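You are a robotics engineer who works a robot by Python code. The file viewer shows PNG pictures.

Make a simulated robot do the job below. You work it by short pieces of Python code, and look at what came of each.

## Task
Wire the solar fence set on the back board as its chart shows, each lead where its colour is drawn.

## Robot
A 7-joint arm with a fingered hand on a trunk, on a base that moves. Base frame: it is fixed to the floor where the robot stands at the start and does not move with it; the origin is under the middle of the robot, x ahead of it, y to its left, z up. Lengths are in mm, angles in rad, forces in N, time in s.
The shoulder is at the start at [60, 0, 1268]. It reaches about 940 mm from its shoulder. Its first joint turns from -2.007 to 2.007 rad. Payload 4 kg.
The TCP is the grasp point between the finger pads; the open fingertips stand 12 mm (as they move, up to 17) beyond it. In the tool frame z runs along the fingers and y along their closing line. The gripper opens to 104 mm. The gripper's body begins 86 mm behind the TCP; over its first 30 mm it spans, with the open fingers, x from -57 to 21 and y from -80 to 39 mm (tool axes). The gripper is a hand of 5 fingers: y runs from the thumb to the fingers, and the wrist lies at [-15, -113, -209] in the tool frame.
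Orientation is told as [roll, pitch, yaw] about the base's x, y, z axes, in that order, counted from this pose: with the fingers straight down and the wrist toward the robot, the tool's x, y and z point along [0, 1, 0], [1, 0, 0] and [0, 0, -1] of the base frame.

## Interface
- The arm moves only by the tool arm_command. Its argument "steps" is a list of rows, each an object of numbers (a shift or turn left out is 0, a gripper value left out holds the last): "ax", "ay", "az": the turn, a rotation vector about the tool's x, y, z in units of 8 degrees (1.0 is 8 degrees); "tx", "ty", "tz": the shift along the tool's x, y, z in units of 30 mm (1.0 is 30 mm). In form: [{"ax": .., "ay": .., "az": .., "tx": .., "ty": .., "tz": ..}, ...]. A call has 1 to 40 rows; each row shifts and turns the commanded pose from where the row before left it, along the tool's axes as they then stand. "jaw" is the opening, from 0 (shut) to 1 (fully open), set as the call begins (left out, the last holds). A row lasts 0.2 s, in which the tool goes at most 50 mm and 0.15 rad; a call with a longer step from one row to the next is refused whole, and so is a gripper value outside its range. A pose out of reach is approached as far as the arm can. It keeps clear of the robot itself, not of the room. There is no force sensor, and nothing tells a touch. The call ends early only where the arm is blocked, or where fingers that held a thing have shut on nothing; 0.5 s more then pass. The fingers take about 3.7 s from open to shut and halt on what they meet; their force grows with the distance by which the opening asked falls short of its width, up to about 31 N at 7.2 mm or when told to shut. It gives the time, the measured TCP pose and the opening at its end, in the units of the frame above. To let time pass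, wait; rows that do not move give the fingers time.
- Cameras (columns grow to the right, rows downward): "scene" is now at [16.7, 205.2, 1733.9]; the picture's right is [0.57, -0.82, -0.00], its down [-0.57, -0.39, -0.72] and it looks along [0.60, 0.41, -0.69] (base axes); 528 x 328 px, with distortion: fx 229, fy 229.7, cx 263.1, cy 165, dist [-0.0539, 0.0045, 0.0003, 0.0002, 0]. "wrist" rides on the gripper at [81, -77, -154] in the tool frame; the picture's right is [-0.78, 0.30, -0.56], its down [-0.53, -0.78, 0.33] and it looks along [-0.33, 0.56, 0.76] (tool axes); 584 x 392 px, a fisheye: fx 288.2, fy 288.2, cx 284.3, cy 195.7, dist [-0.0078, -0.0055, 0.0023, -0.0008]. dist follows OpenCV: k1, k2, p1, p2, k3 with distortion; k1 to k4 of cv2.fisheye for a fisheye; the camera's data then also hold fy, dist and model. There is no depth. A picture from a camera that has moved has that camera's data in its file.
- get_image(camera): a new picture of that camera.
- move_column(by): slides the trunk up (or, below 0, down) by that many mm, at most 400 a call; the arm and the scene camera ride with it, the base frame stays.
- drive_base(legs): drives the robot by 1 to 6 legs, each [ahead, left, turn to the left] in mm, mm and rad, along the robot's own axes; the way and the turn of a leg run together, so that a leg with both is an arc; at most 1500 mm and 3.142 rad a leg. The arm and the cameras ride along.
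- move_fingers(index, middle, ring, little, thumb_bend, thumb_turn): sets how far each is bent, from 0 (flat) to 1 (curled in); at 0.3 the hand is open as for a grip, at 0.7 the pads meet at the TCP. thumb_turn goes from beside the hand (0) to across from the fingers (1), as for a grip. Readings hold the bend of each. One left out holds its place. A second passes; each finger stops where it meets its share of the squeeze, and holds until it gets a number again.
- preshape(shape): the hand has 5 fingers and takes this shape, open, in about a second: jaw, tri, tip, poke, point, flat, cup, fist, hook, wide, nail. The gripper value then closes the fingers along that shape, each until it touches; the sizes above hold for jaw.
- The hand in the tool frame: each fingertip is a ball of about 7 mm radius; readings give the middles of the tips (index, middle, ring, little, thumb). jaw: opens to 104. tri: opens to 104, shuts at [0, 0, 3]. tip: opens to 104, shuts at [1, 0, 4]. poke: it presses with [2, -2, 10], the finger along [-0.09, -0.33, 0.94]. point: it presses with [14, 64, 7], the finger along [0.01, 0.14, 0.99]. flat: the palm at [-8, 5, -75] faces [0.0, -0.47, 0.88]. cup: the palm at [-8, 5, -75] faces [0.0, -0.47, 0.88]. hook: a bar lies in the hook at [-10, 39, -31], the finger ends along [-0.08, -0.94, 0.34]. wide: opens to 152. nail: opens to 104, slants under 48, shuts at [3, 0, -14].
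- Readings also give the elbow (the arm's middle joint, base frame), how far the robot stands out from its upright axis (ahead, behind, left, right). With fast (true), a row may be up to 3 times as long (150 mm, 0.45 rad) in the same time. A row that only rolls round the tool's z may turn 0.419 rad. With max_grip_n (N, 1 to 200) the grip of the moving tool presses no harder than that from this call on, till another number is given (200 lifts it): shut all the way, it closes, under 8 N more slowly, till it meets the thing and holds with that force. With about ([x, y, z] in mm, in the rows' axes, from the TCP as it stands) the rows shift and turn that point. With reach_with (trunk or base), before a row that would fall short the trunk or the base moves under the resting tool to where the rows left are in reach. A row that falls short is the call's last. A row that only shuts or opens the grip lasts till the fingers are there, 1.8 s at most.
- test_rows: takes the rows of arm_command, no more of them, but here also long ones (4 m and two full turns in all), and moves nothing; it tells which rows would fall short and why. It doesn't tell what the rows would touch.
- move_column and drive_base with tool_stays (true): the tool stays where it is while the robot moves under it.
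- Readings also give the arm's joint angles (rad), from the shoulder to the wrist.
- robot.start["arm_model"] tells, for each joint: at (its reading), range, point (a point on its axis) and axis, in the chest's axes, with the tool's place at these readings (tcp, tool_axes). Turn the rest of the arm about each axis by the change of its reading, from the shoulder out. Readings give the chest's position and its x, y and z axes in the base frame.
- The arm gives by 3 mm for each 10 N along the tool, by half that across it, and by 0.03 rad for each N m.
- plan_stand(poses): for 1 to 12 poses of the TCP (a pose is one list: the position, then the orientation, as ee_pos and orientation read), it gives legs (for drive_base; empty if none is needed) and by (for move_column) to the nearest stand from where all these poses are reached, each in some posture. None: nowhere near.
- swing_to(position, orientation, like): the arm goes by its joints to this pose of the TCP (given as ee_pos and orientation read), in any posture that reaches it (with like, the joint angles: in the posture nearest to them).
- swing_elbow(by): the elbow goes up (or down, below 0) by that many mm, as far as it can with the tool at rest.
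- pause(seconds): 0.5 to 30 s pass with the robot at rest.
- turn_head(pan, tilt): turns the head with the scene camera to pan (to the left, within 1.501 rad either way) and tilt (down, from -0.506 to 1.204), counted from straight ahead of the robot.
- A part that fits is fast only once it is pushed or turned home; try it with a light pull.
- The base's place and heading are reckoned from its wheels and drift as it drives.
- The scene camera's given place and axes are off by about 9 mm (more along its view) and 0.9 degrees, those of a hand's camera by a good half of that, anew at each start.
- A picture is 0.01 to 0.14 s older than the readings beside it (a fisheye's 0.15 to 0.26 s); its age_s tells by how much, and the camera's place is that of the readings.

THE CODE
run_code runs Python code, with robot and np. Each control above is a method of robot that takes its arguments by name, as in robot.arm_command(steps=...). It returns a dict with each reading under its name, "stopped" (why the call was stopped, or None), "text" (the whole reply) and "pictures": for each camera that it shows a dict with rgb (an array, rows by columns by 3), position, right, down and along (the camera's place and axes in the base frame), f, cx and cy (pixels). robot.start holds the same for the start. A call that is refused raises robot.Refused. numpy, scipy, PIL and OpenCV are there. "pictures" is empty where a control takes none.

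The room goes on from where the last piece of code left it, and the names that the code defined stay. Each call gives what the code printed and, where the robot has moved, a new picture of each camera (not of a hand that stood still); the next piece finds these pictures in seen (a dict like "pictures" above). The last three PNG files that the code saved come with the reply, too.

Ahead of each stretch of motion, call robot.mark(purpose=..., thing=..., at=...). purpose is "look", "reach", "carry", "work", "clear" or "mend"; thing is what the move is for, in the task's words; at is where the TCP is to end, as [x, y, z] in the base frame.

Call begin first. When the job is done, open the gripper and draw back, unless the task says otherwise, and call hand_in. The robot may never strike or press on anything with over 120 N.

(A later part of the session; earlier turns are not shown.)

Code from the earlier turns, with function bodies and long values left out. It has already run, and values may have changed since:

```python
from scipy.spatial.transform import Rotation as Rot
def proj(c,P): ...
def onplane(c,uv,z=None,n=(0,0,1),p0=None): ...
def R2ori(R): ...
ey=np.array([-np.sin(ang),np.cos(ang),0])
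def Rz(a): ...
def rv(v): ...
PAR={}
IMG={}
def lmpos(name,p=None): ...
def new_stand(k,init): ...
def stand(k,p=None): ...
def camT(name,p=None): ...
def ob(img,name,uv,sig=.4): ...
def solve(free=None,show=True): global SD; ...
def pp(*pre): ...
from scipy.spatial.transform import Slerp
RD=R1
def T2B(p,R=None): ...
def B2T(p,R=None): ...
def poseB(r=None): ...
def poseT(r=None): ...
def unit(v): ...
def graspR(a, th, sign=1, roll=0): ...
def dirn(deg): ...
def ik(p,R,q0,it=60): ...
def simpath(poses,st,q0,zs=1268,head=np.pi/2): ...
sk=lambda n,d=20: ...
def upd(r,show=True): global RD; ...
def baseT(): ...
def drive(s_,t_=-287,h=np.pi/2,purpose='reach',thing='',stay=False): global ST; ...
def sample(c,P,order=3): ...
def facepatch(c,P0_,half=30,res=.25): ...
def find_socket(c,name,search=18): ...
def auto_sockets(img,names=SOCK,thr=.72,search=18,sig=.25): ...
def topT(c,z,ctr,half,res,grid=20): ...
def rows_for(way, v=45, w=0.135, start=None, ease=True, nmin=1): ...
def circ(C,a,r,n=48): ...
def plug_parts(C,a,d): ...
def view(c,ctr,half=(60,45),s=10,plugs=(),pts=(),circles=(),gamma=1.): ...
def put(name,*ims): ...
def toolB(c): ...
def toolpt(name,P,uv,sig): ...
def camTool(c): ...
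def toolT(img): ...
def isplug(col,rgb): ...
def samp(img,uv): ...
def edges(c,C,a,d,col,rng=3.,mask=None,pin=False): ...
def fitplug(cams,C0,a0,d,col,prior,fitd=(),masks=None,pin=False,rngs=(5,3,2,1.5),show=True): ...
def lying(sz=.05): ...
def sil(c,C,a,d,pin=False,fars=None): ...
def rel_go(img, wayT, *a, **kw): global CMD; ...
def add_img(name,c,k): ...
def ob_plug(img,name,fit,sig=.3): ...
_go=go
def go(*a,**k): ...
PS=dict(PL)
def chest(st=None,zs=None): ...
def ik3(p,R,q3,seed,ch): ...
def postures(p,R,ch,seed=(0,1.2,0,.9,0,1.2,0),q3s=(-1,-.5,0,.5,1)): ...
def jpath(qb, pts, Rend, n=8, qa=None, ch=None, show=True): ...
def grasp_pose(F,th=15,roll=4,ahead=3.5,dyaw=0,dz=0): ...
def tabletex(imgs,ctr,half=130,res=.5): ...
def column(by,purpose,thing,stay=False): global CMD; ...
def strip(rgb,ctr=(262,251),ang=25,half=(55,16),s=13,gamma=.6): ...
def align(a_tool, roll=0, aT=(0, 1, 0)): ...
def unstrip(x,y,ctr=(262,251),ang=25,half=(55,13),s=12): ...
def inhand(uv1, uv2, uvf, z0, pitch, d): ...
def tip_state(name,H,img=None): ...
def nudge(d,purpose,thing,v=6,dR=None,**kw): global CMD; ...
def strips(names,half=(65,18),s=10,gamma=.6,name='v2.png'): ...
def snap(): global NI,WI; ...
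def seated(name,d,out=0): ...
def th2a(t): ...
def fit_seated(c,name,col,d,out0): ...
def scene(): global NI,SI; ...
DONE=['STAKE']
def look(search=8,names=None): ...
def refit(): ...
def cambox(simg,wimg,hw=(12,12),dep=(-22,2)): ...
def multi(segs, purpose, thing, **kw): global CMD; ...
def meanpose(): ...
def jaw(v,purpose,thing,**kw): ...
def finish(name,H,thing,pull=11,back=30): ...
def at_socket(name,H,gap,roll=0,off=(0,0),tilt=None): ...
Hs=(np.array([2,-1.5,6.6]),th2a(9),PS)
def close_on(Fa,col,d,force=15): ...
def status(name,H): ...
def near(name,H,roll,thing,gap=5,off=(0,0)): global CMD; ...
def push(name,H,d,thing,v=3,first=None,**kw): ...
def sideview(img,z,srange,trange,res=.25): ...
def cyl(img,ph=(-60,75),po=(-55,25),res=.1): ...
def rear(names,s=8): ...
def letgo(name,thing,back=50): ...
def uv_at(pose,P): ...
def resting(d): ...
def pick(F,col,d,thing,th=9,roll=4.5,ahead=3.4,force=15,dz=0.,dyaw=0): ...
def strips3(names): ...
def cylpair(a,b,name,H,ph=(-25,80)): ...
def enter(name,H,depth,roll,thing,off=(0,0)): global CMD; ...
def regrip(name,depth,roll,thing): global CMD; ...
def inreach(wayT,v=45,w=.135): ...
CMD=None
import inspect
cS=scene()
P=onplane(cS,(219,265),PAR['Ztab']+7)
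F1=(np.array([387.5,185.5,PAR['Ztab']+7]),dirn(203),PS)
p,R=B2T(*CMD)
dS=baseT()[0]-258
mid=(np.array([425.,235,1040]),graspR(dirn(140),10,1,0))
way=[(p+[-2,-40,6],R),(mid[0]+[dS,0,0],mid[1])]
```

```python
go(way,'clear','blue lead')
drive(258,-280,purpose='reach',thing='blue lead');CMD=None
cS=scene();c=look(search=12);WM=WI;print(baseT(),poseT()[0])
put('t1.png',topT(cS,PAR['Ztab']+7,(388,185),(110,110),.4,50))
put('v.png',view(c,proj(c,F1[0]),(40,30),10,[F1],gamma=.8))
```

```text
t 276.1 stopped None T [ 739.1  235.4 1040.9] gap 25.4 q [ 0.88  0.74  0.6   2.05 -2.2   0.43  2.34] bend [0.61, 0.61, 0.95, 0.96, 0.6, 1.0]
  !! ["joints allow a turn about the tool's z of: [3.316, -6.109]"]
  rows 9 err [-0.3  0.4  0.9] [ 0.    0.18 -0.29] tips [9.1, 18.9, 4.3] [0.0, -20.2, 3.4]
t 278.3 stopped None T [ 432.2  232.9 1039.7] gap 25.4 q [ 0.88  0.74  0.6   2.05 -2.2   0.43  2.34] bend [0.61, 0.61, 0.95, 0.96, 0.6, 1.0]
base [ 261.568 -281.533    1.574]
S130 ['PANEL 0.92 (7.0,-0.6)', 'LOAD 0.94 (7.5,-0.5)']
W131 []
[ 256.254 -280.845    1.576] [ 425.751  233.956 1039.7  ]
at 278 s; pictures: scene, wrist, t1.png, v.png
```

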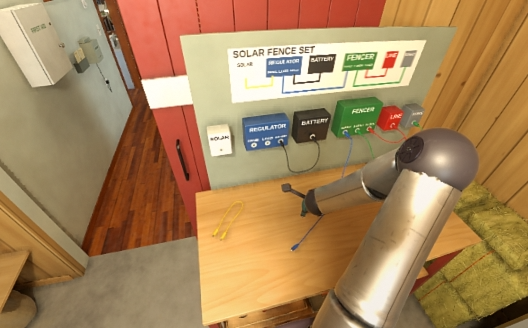

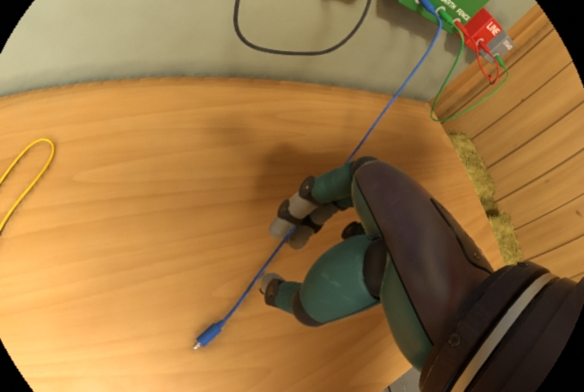

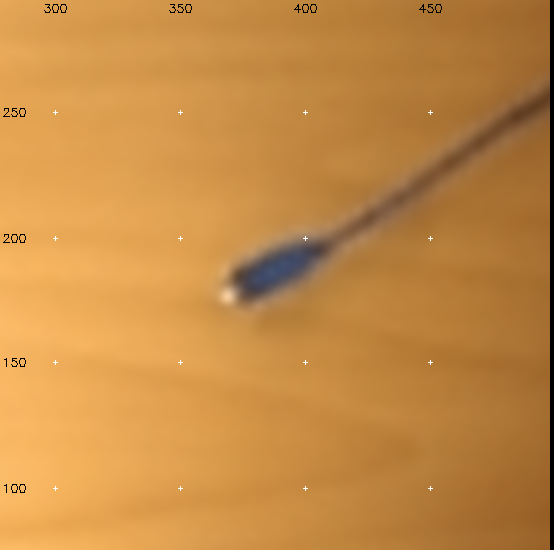

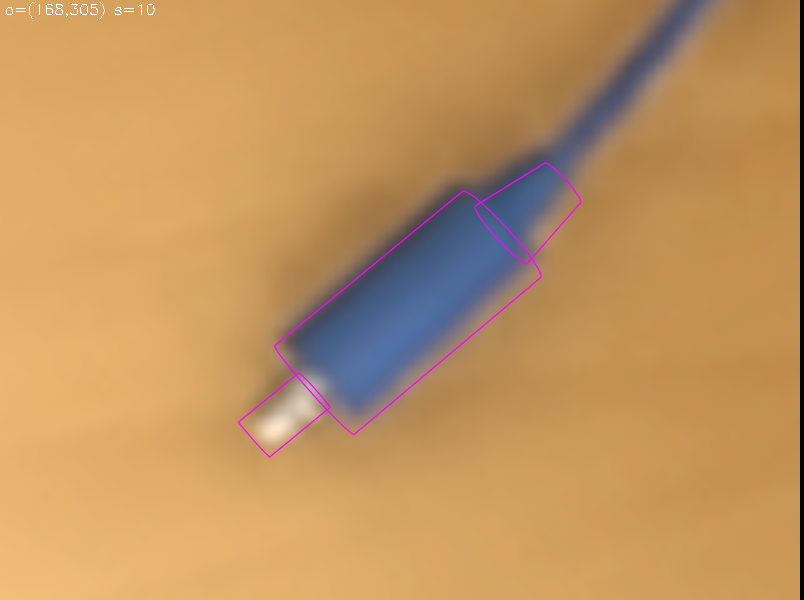

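```python
F1=fitplug([c],F1[0],dirn(206),PS,'blue',lying())
pg,Rg=grasp_pose(F1,7,4,2.8)
way=[(pg+[0,0,45],Rg)]
go(way+[(pg,Rg)],'reach','blue lead',test=True)
q=np.array(RD['joint angles'])
p0,R0=poseT();fr=Slerp([0,1],Rot.from_matrix([R0,Rg]))
for q3 in (.6,.9,.3):
    q=np.array(RD['joint angles']);print(q3)
    for f_ in np.linspace(0,1,7)[1:]:
        q,e=ik3(p0+(pg-p0)*f_,fr(f_).as_matrix(),.6+(q3-.6)*f_,q,chest());print(q.round(2),round(e,1))
```

```text
fit [388.02 187.07 866.94] [-0.904 -0.428 -0.   ] yaw -154.7 {} n [38] rms px 0.22 prior [-0.1 -0.1]
11 every row is in reach
fingertips at the last pose, as now bent (base frame): [[836.0, 174.0, 870.0], [852.0, 180.0, 868.0], [884.0, 158.0, 924.0], [896.0, 160.0, 928.0], [857.0, 139.0, 867.0]]
0.6
[ 0.94  0.83  0.6   2.06 -2.57  0.38  2.45] 0.0
[ 1.    0.93  0.6   2.04 -2.92  0.34  2.52] 0.0
[ 1.06  1.03  0.6   2.01 -3.25  0.29  2.59] 0.0
[ 1.1   1.14  0.6   1.95 -3.64  0.22  2.72] 0.0
[ 1.13  1.23  0.6   1.88 -4.25  0.16  3.09] 0.0
[ 1.14  1.33  0.6   1.8  -5.14  0.16  3.76] 0.0
0.9
[ 0.98  0.85  0.65  2.06 -2.52  0.4   2.36] 0.0
[ 1.09  0.98  0.7   2.04 -2.75  0.37  2.29] 0.0
[ 1.18  1.12  0.75  2.01 -2.87  0.3   2.09] 0.0
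[ 1.27  1.27  0.8   1.95 -2.78  0.2   1.7 ] 0.0
[ 1.34  1.41  0.85  1.88 -2.09  0.13  0.73] 0.0
[ 1.39  1.55  0.9   1.8  -1.3   0.21 -0.34] 0.0
0.3
[ 0.9   0.81  0.55  2.06 -2.63  0.36  2.53] 0.0
[ 0.92  0.89  0.5   2.04 -3.09  0.33  2.76] 0.0
[ 0.93  0.97  0.45  2.01 -3.56  0.32  3.  ] 0.0
[ 0.93  1.05  0.4   1.95 -4.01  0.33  3.23] 0.0
[ 0.91  1.13  0.35  1.88 -4.4   0.37  3.42] 0.0
[ 0.88  1.21  0.3   1.8  -4.72  0.43  3.55] 0.0
at 278 s; pictures: scene, wrist
```

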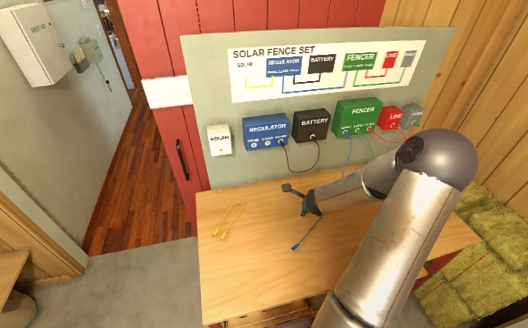

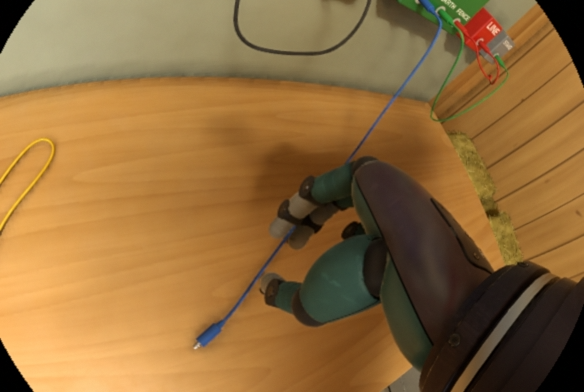

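```python
full=[(pg+[0,0,45],Rg),(pg,Rg),(pg+[0,0,55],Rg),(np.array([420.,260,1060]),graspR(dirn(140),10,1,0)),at_socket('LOAD',Hs,75,1),at_socket('LOAD',Hs,-19,1)]
inreach(full,48,.145)
go(way,'reach','blue lead',v=35,w=.125,jaw=.225)
c=snap()
Fl=fitplug([c],F1[0],F1[1],PS,'blue',lying())
F2=fitplug([camT(WM),c],Fl[0],Fl[1],PS,'blue',resting(PS))
put('v.png',np.hstack([view(camT(WM),proj(camT(WM),F2[0]),(30,25),10,[F2],gamma=.8),view(c,proj(c,F2[0]),(35,25),10,[F2],gamma=.8)]))
```

```text
t 281.8 stopped None T [389.6 188.5 917.6] gap 23.0 q [ 1.23  1.25  0.72  1.87 -2.65 -0.11  1.28] bend [0.61, 0.61, 0.95, 0.96, 0.62, 1.0]
  !! ["joints allow a turn about the tool's z of: [2.793, -5.061]"]
  rows 11 err [-0.9  0.3  1.2] [-0.09 -0.05 -0.11] tips [9.1, 18.9, 4.3] [0.0, -19.0, 3.0]
fit [385.3  187.22 866.94] [-0.905 -0.426 -0.001] yaw -154.8 {} n [32] rms px 0.33 prior [-0.1 -0.1]
fit [385.47 186.29 869.08] [-0.907 -0.418 -0.06 ] yaw -155.3 {} n [32, 31] rms px 0.38 prior [1.8]
at 282 s; pictures: scene, wrist, v.png
```

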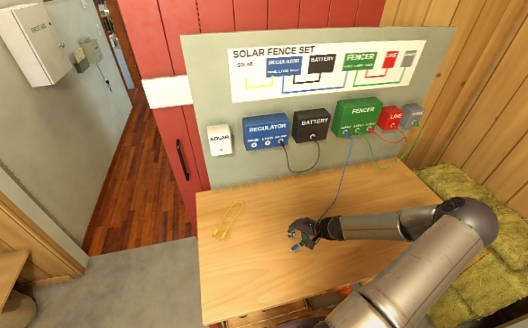

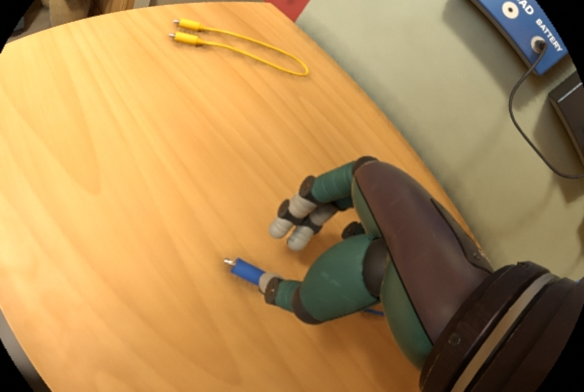

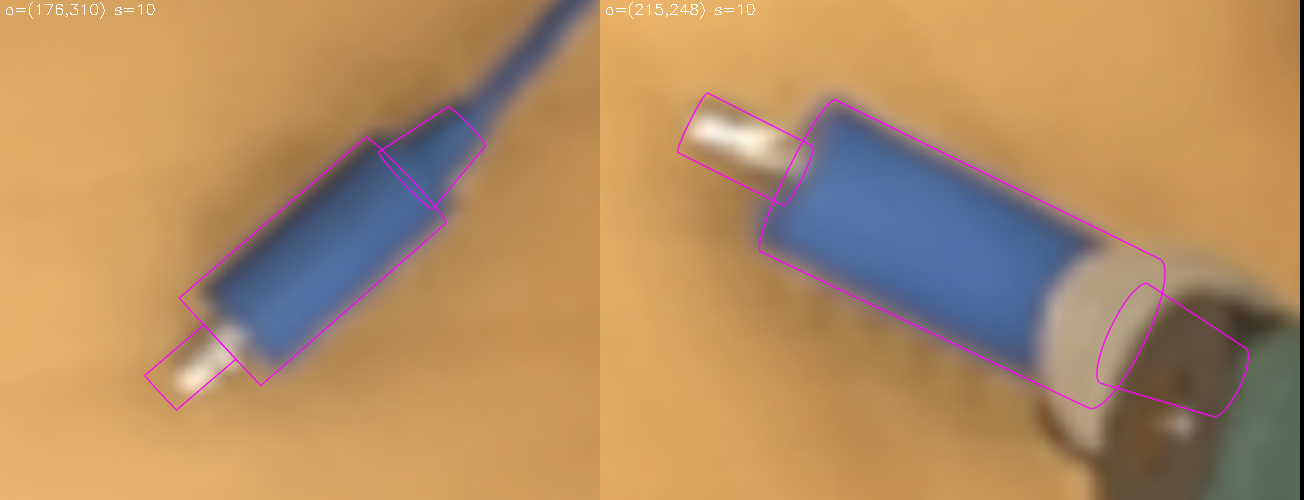

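```python
Wa,Wb=pick((Fl[0]+Fl[1]*.6,Fl[1]),'blue',PS,'blue lead',7.5,4,2.9,dz=-.1)
pc_,Rc_=B2T(*CMD)
go([(pc_+[0,0,14],Rc_),(pc_+[6,10,55],Rz(-.15)@Rc_)],'carry','blue lead',v=14)
snap();strips3([Wa,Wb,WI]);print(RD['finger_gap'],RD['fingertips'])
```

```text
t 283.1 stopped None T [388.4 189.  873.7] gap 23.7 q [ 1.21  1.38  0.68  1.8  -2.5  -0.09  1.06] bend [0.61, 0.61, 0.95, 0.96, 0.61, 1.0]
  !! ["joints allow a turn about the tool's z of: [1.571, -5.061]"]
  rows 4 err [1.  0.9 2.4] [ 0.1  -0.45 -0.  ] tips [9.1, 18.9, 4.3] [0.0, -19.0, 3.0]
fit [387.42 186.37 866.93] [-0.909 -0.416 -0.   ] yaw -155.4 {} n [36] rms px 0.23 prior [-0.2  0.1]
 open: [388.8 188.7 873.6] [ 1.361 -1.952  6.814] [0.992 0.012 0.124]
 gap 6.8 [[8.4, 8.7, 3.7], [-10.0, 10.4, 3.5]] [0.1, -12.9, 3.1]
 shut: [388.8 188.1 873.8] [388.8 188.7 874. ]
t 286.6 stopped None T [394.6 199.5 926.1] gap 6.5 q [ 1.27  1.27  0.78  1.9  -2.39  0.02  1.11] bend [0.68, 0.68, 1.0, 1.0, 0.67, 1.0]
  !! ["joints allow a turn about the tool's z of: [2.618, -5.236]"]
  rows 6 err [ 1.2  1.3 -0.2] [ 0.21 -0.05  0.13] tips [8.4, 8.7, 3.7] [-1.6, -12.6, 3.4]
6.5 [[8.4, 8.7, 3.7], [-9.9, 9.6, 4.2], [-24.9, -5.0, -65.1], [-36.6, -5.3, -70.6], [-1.6, -12.6, 3.4]]
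at 287 s; pictures: scene, wrist, v2.png
```

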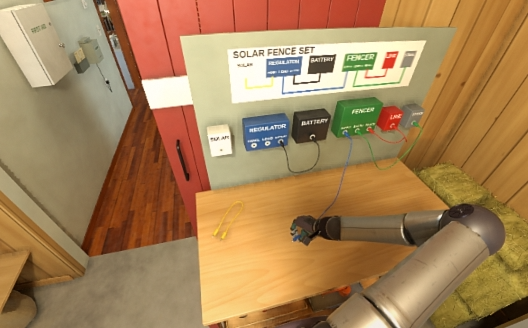

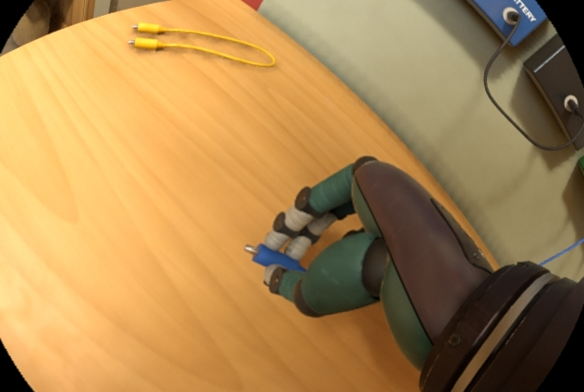

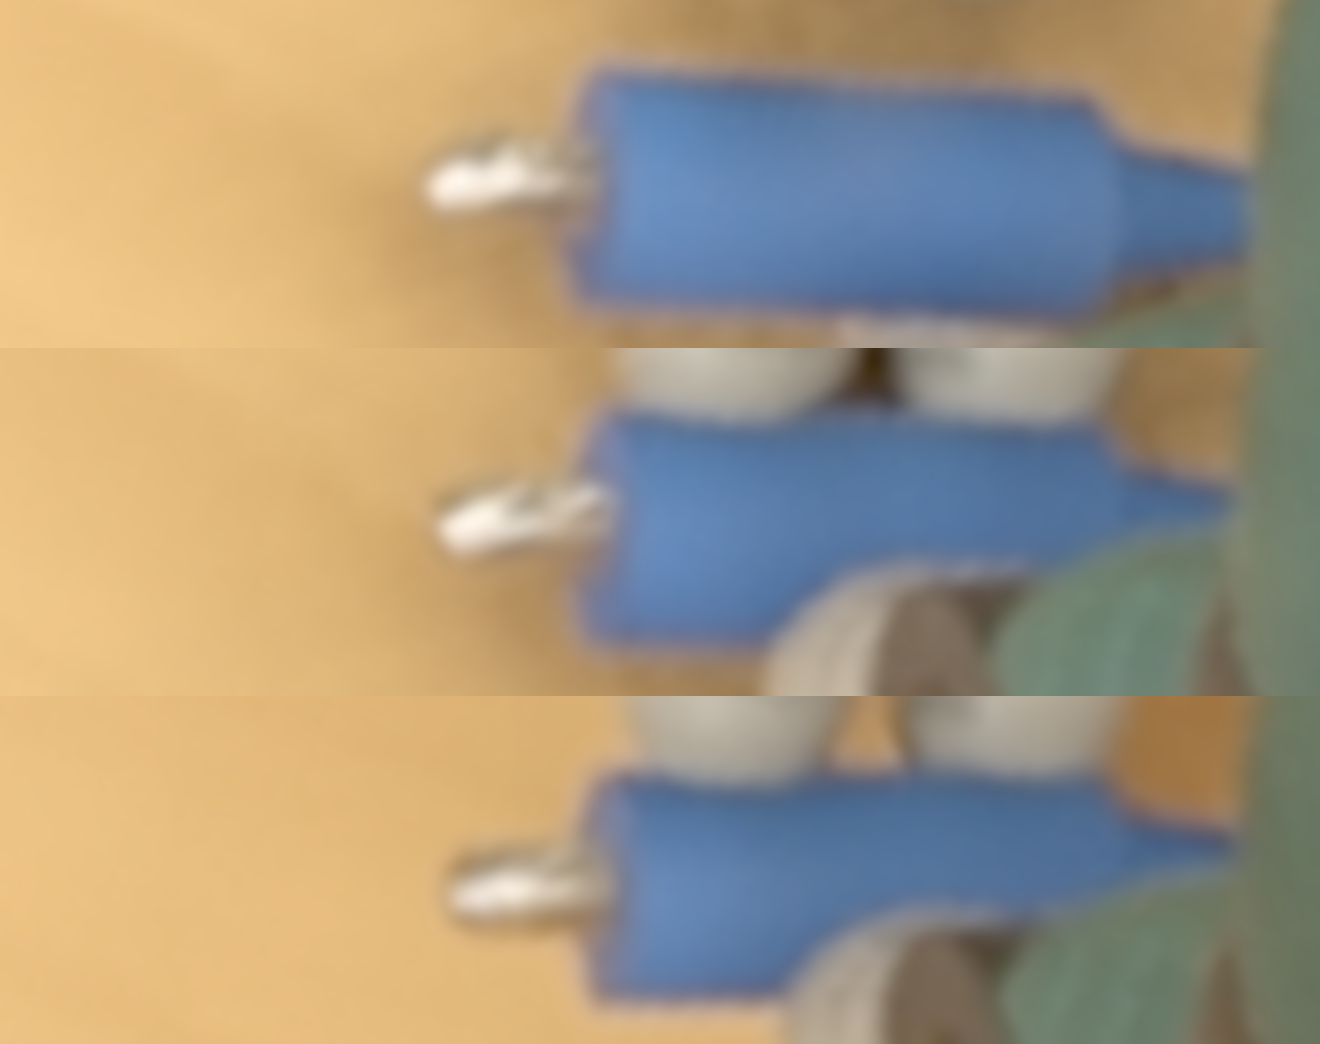

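```python
H=inhand(unstrip(600,191),unstrip(1090,184),unstrip(600,191),7.0,9,PS)
WL=WI
ROLL=1
way=[(np.array([400.,280,1065]),graspR(dirn(140),10,1,0)),at_socket('LOAD',H,75,ROLL)]
inreach(way+[at_socket('LOAD',H,-19,ROLL)],28,.12)
put('v.png',view(camT('TC')|{'rgb':IMG[WI][0]['rgb']},(270,255),(40,25),12,[H],gamma=.8))
```

```text
in hand [ 0.58 -1.1   7.09] [ 0.987 -0.041  0.156] tip [24.76 -2.11 10.92]
at 287 s; pictures: scene, wrist, v.png
```

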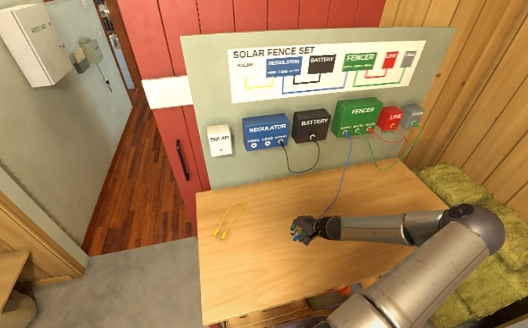

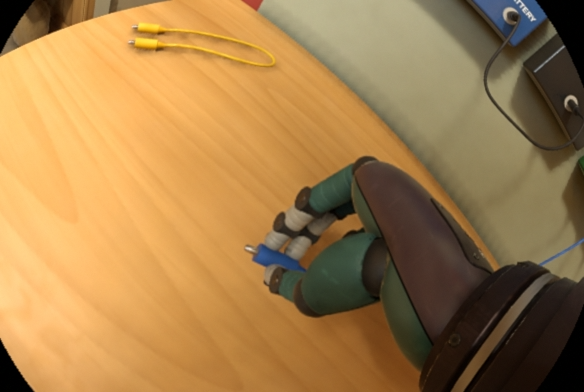

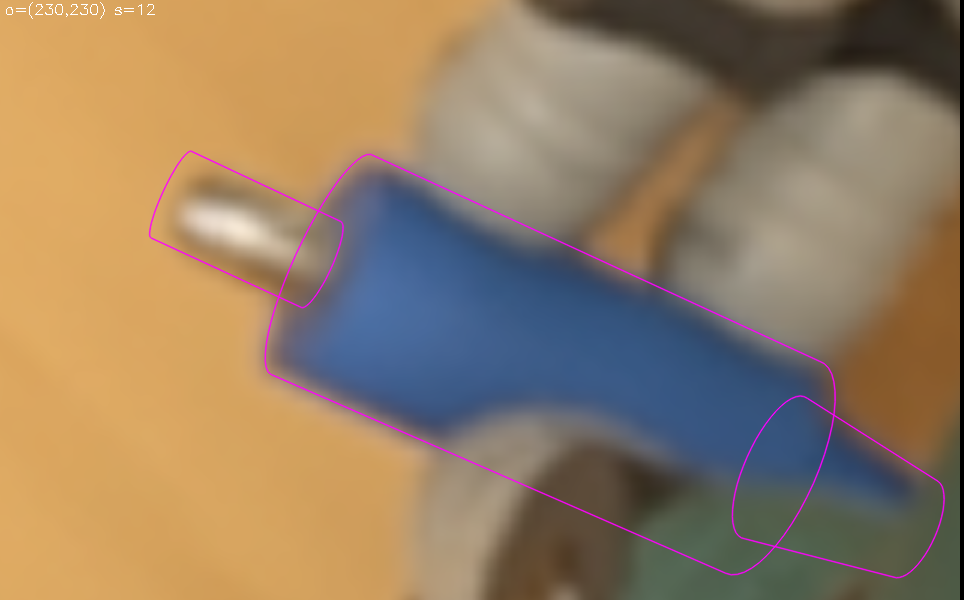

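```python
go(way,'carry','blue lead',v=28,w=.12)
c=look();tip_state('LOAD',H);WS=WI
strips3([WL,WI]);put('v.png',view(c,proj(c,lmpos('LOAD')),(50,40),8,circles=[(lmpos('LOAD'),ey,11),(lmpos('LOAD'),ey,3)],gamma=.8));print(RD['finger_gap'],RD['fingertips'])
```

```text
t 291.1 stopped None T [ 358.8  429.1 1165.8] gap 6.6 q [ 0.48  1.19  1.22  1.05 -1.7   1.65  2.16] bend [0.68, 0.68, 1.0, 1.0, 0.66, 1.0]
  !! ["joints allow a turn about the tool's z of: [0.873, -3.491]"]
  rows 17 err [-0.6  1.4  0. ] [ 0.09 -0.17 -0.04] tips [8.4, 8.7, 3.7] [0.3, -13.0, 2.7]
W136 ['PANEL 0.89 (-1.5,2.2)', 'LOAD 0.83 (-1.5,1.3)']
tip-socket [ -0.14 -74.53   1.31] axis [-0.003  0.999  0.038]
6.6 [[8.4, 8.7, 3.7], [-9.8, 10.1, 3.0], [-25.5, -4.0, -64.6], [-36.6, -5.3, -70.6], [0.3, -13.0, 2.7]]
at 291 s; pictures: scene, wrist, v2.png, v.png
```

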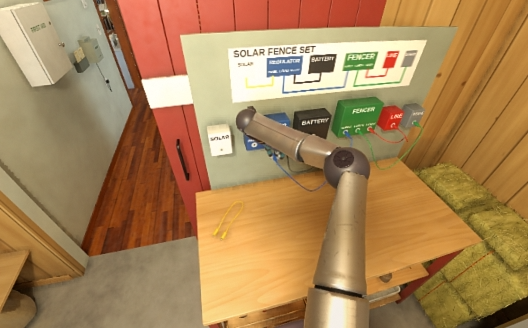

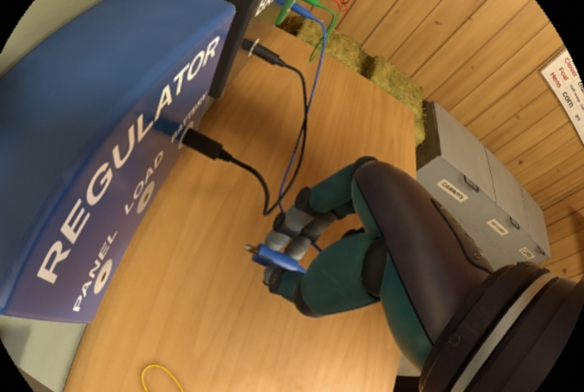

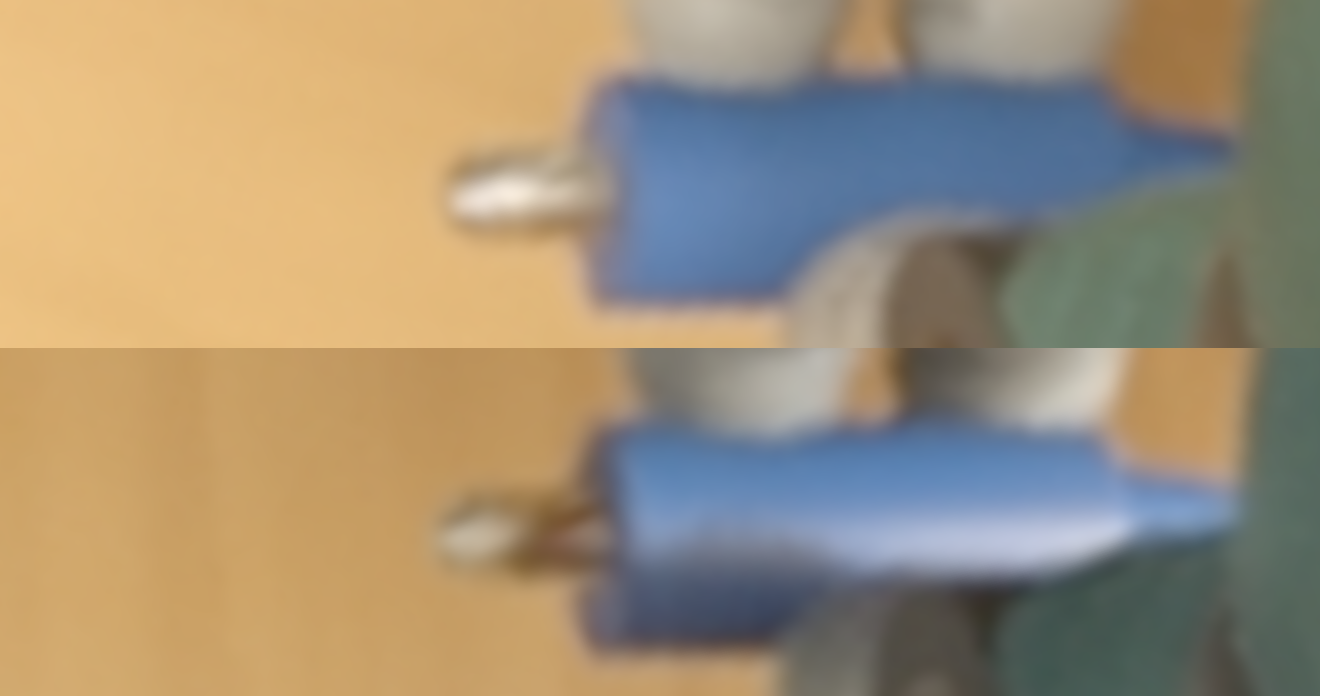

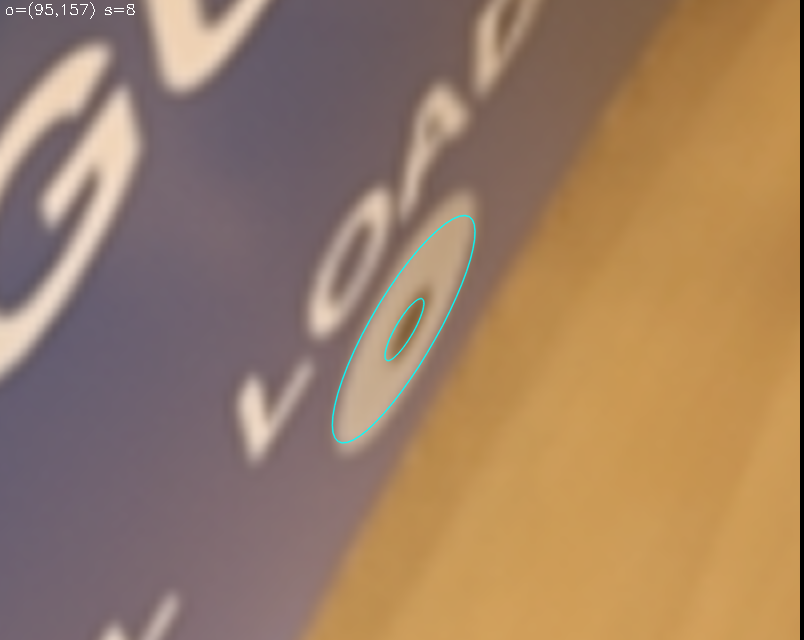

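```python
H=inhand(unstrip(598,191),unstrip(1090,188),unstrip(596,191),7.0,9,PS)
m,cm=near('LOAD',H,ROLL,'blue lead',off=(-.4,0))
cylpair(WS,WI,'LOAD',H);strips3([WS,WI])
```

```text
in hand [ 0.81 -1.24  7.13] [ 0.987 -0.033  0.156] tip [24.99 -2.04 10.96]
t 292.9 q [ 0.23  1.31  1.13  0.53 -1.72  1.6   1.91]
  tip: cmd [-0.4 -5.   0. ] cam [ 2.  -3.5 -1. ] read [ 2.1 -4.  -1.7] gap 5.7 [[7.5, 8.7, 3.8], [-7.4, 9.5, 2.3], [-1.4, -12.6, 2.8]]
W136 x 455.9; W136 x 457.2; cam [ 289.8  482.9 1341.9]
W137 x 452.1; W137 x 456.8; cam [ 292.   554.1 1339.6]
at 293 s; pictures: scene, wrist, v.png, v2.png
```

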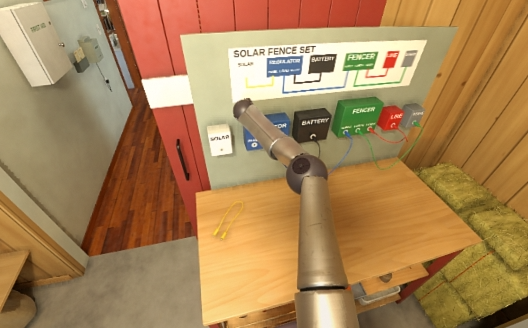

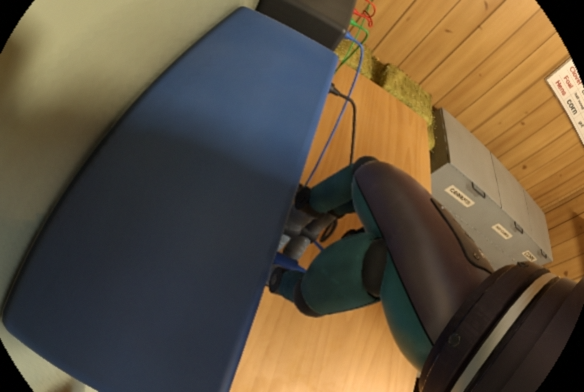

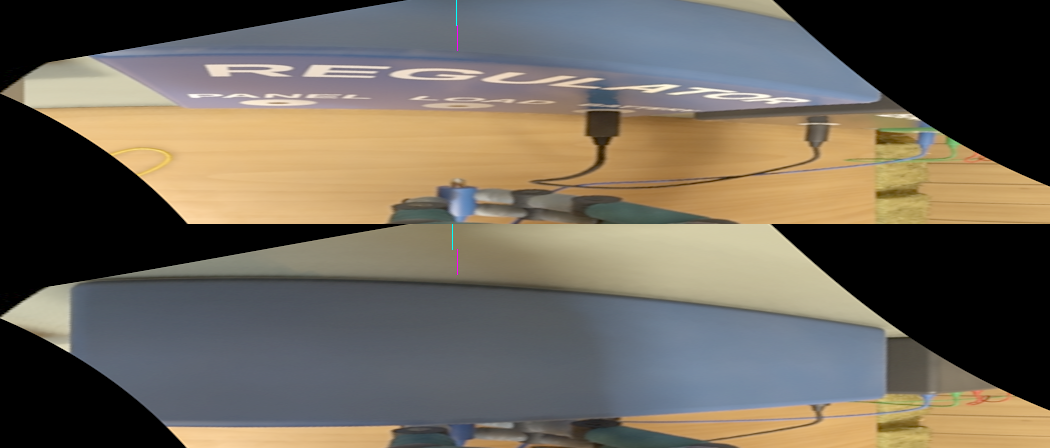

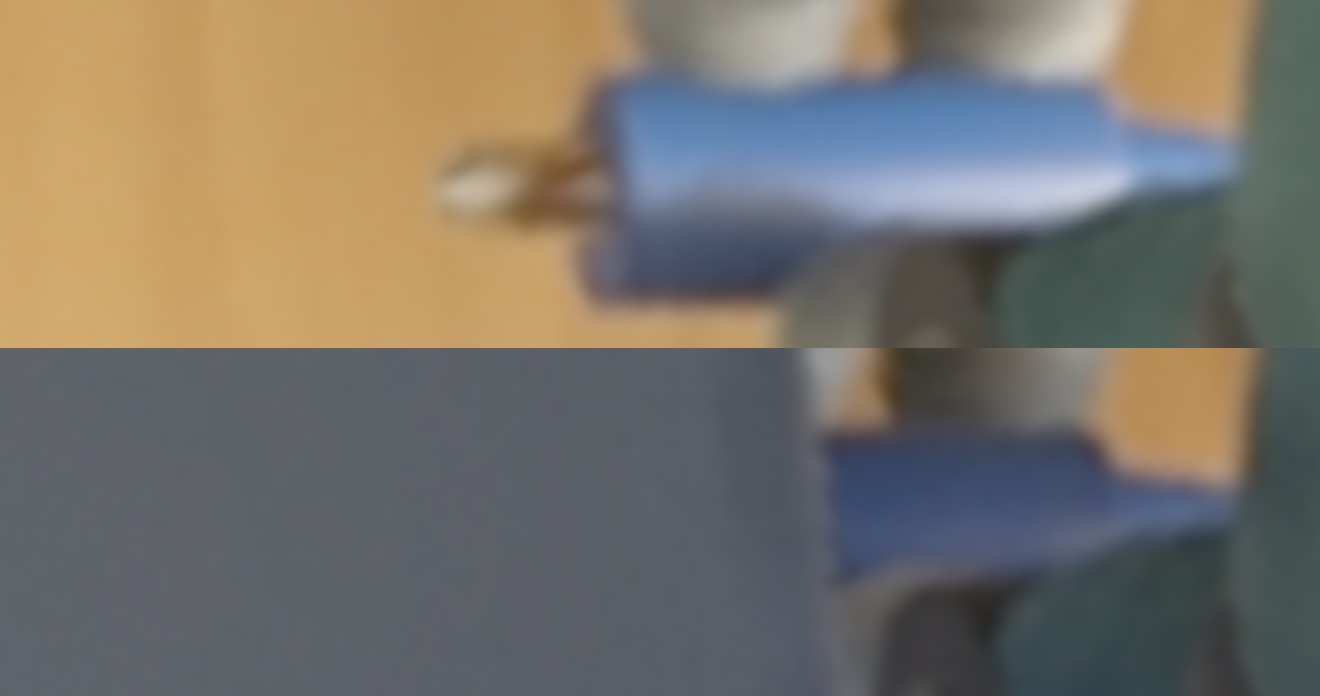

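```python
Wn=WI
m,cm=push('LOAD',H,[-2.,8.5,1.1],'blue lead',first=[-2.,1.8,1.1]);strips3([WS,Wn,WI])
```

```text
t 294.3 q [ 0.19  1.33  1.12  0.45 -1.72  1.59  1.86]
  tip: cmd [-2.4  3.5  1.1] cam [ 0.6  3.6 -0.2] read [ 1.6  2.6 -0.9] gap 5.9 [[7.1, 9.5, 3.3], [-7.4, 9.5, 2.3], [-1.4, -12.6, 2.8]]
at 294 s; pictures: scene, wrist, v2.png
```

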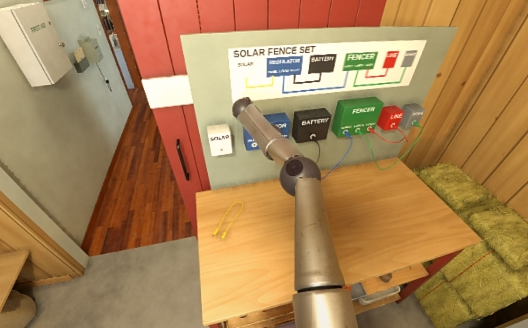

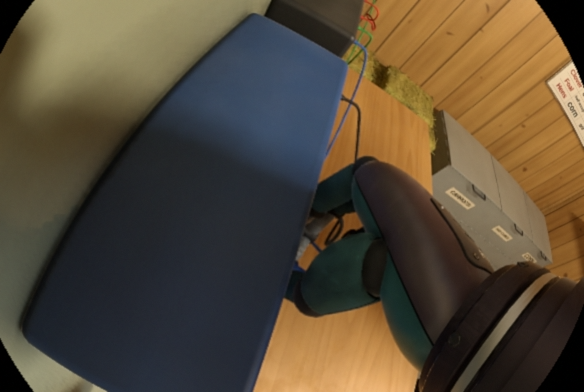

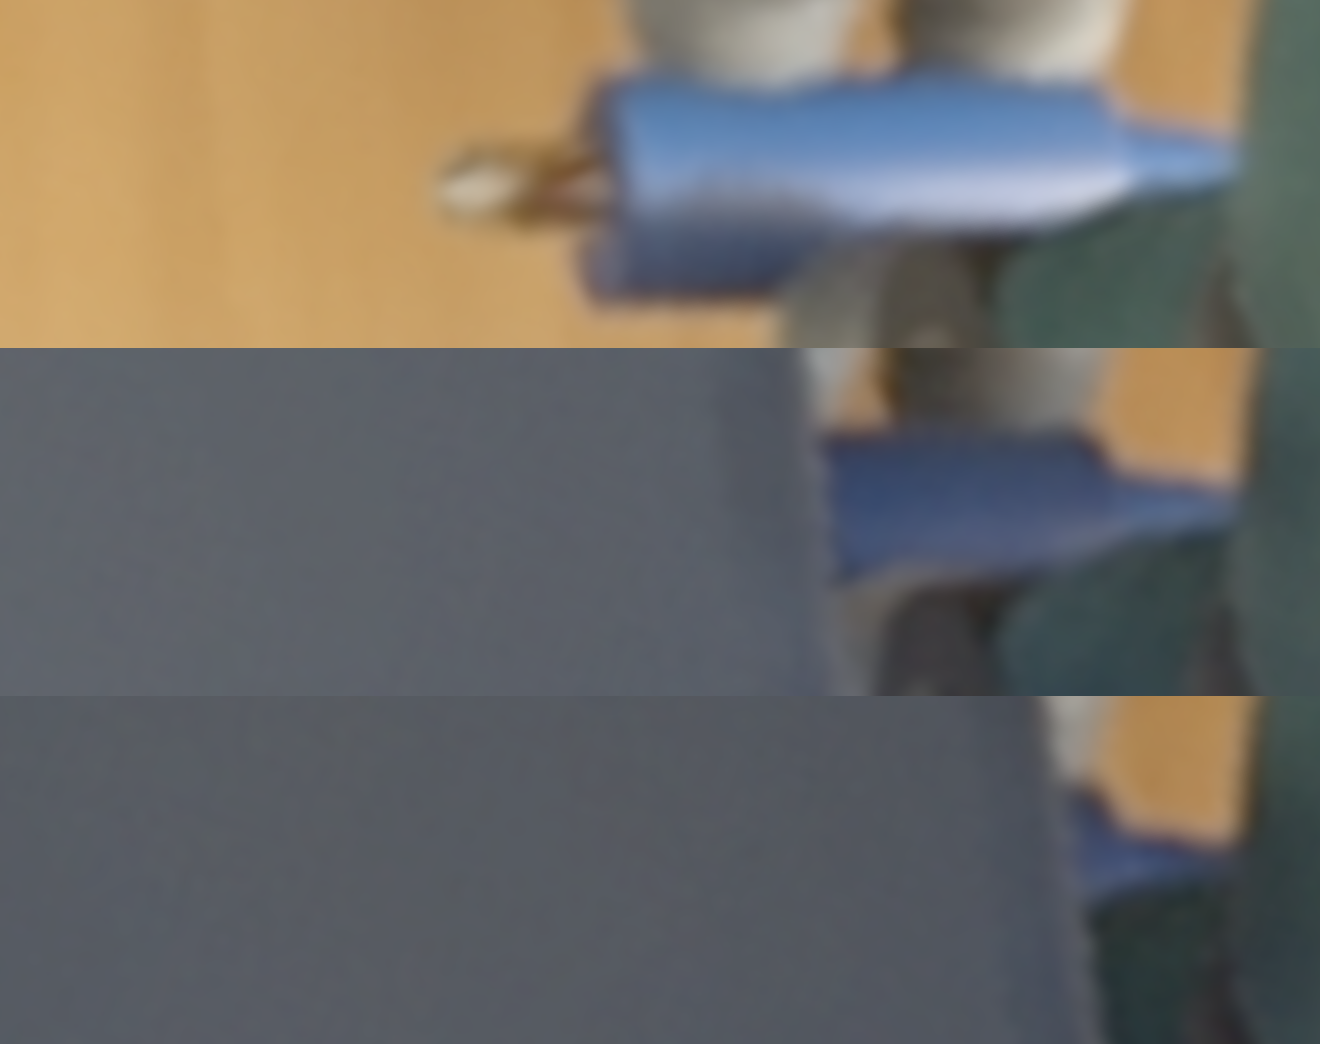

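```python
We=WI
m,cm=push('LOAD',H,[-.8,12,.2],'blue lead',v=2.5,jaw=0,max_grip_n=20)
```

```text
t 295.8 q [ 0.08  1.38  1.1   0.22 -1.72  1.58  1.75]
  tip: cmd [-3.2 15.5  1.3] cam [ 2.2 12.2  1.3] read [ 2.5 12.1  1. ] gap 5.5 [[8.4, 8.4, 4.1], [-10.5, 9.3, 2.8], [-2.0, -13.1, 2.8]]
at 296 s; pictures: scene, wrist
```

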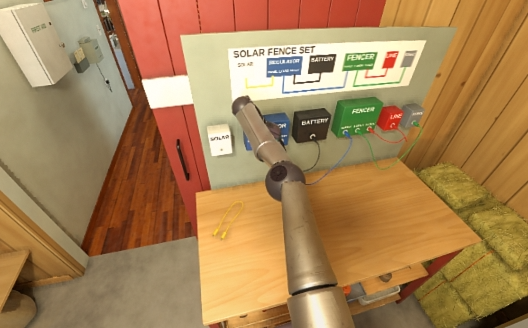

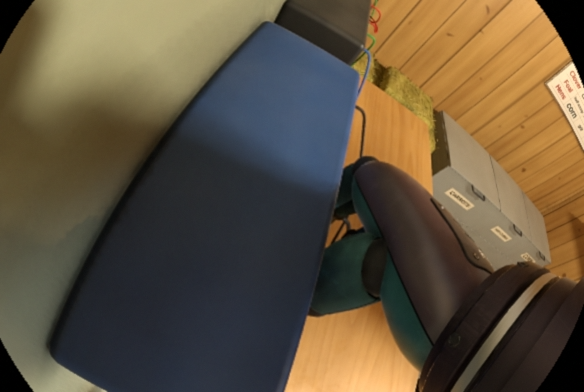

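```python
p,R=B2T(*CMD);inreach([(p+[-.3,2.3,0],R)],2,.05)
m,cm=push('LOAD',H,[-.3,2.3,-.4],'blue lead',v=2);print(RD['orientation'],R2ori(CMD[1]),camT(WI)['position'],toolT(WI)[0])
```

```text
t 296.7 q [ 0.05  1.4   1.1   0.15 -1.73  1.58  1.72]
  tip: cmd [-3.5 17.8  0.9] cam [ 0.1 13.4  2.2] read [ 1.6 13.5  2.7] gap 5.5 [[8.4, 8.4, 4.1], [-8.5, 9.7, 2.9], [-2.6, -12.4, 2.3]]
[0.181, 0.014, -0.164] [ 0.191  0.019 -0.159] [ 289.542  572.634 1342.278] [ 359.485  515.961 1168.183]
at 297 s; pictures: scene, wrist
```

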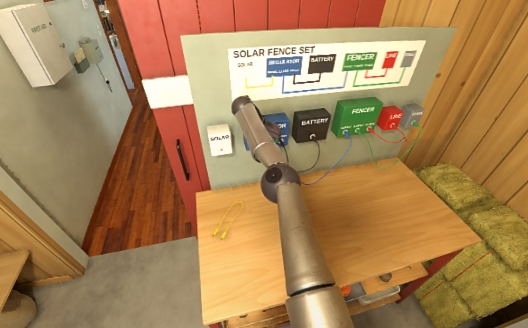

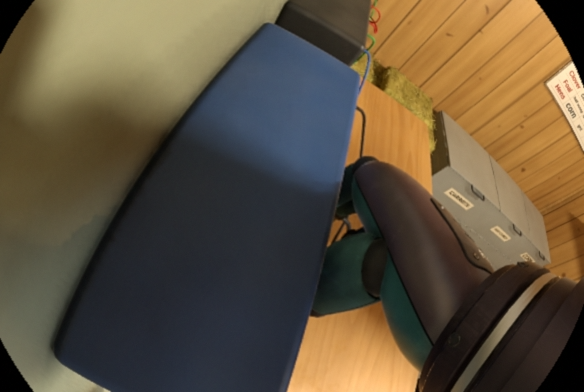

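```python
m,cm=push('LOAD',H,[2.0,-(cm[1]-m[1])-5.5,-.6],'blue lead',v=4)
```

```text
t 297.8 q [ 0.15  1.34  1.1   0.37 -1.71  1.58  1.83]
  tip: cmd [-1.5  7.9  0.3] cam [ 0.5 10.5  0.3] read [ 1.1 10.   0.6] gap 5.3 [[8.4, 8.4, 4.1], [-8.1, 9.0, 3.1], [-0.5, -12.5, 2.8]]
at 298 s; pictures: scene, wrist
```

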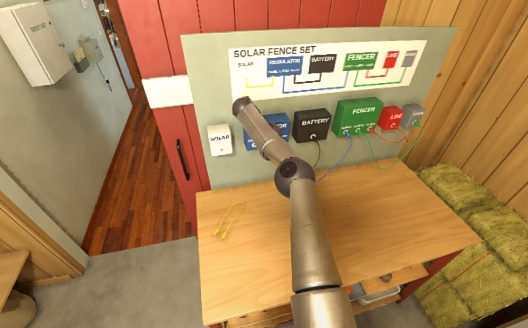

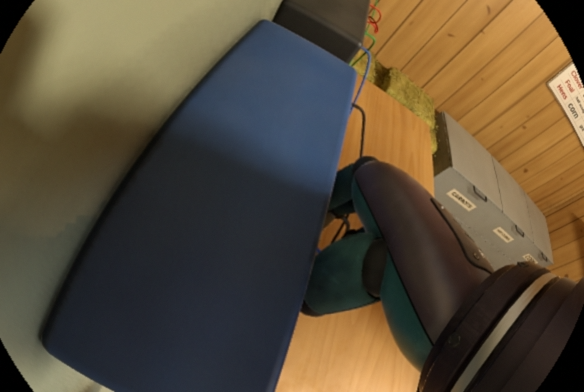

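```python
letgo('LOAD','blue lead',58)
```

```text
jaw 24.0 [[9.9, 19.3, 3.0], [-8.3, 18.2, 3.9], [0.5, -20.0, 3.0]] None
t 300.7 q [ 0.4   1.21  1.18  0.89 -1.69  1.64  2.07]
at 301 s; pictures: scene, wrist, v.png
```

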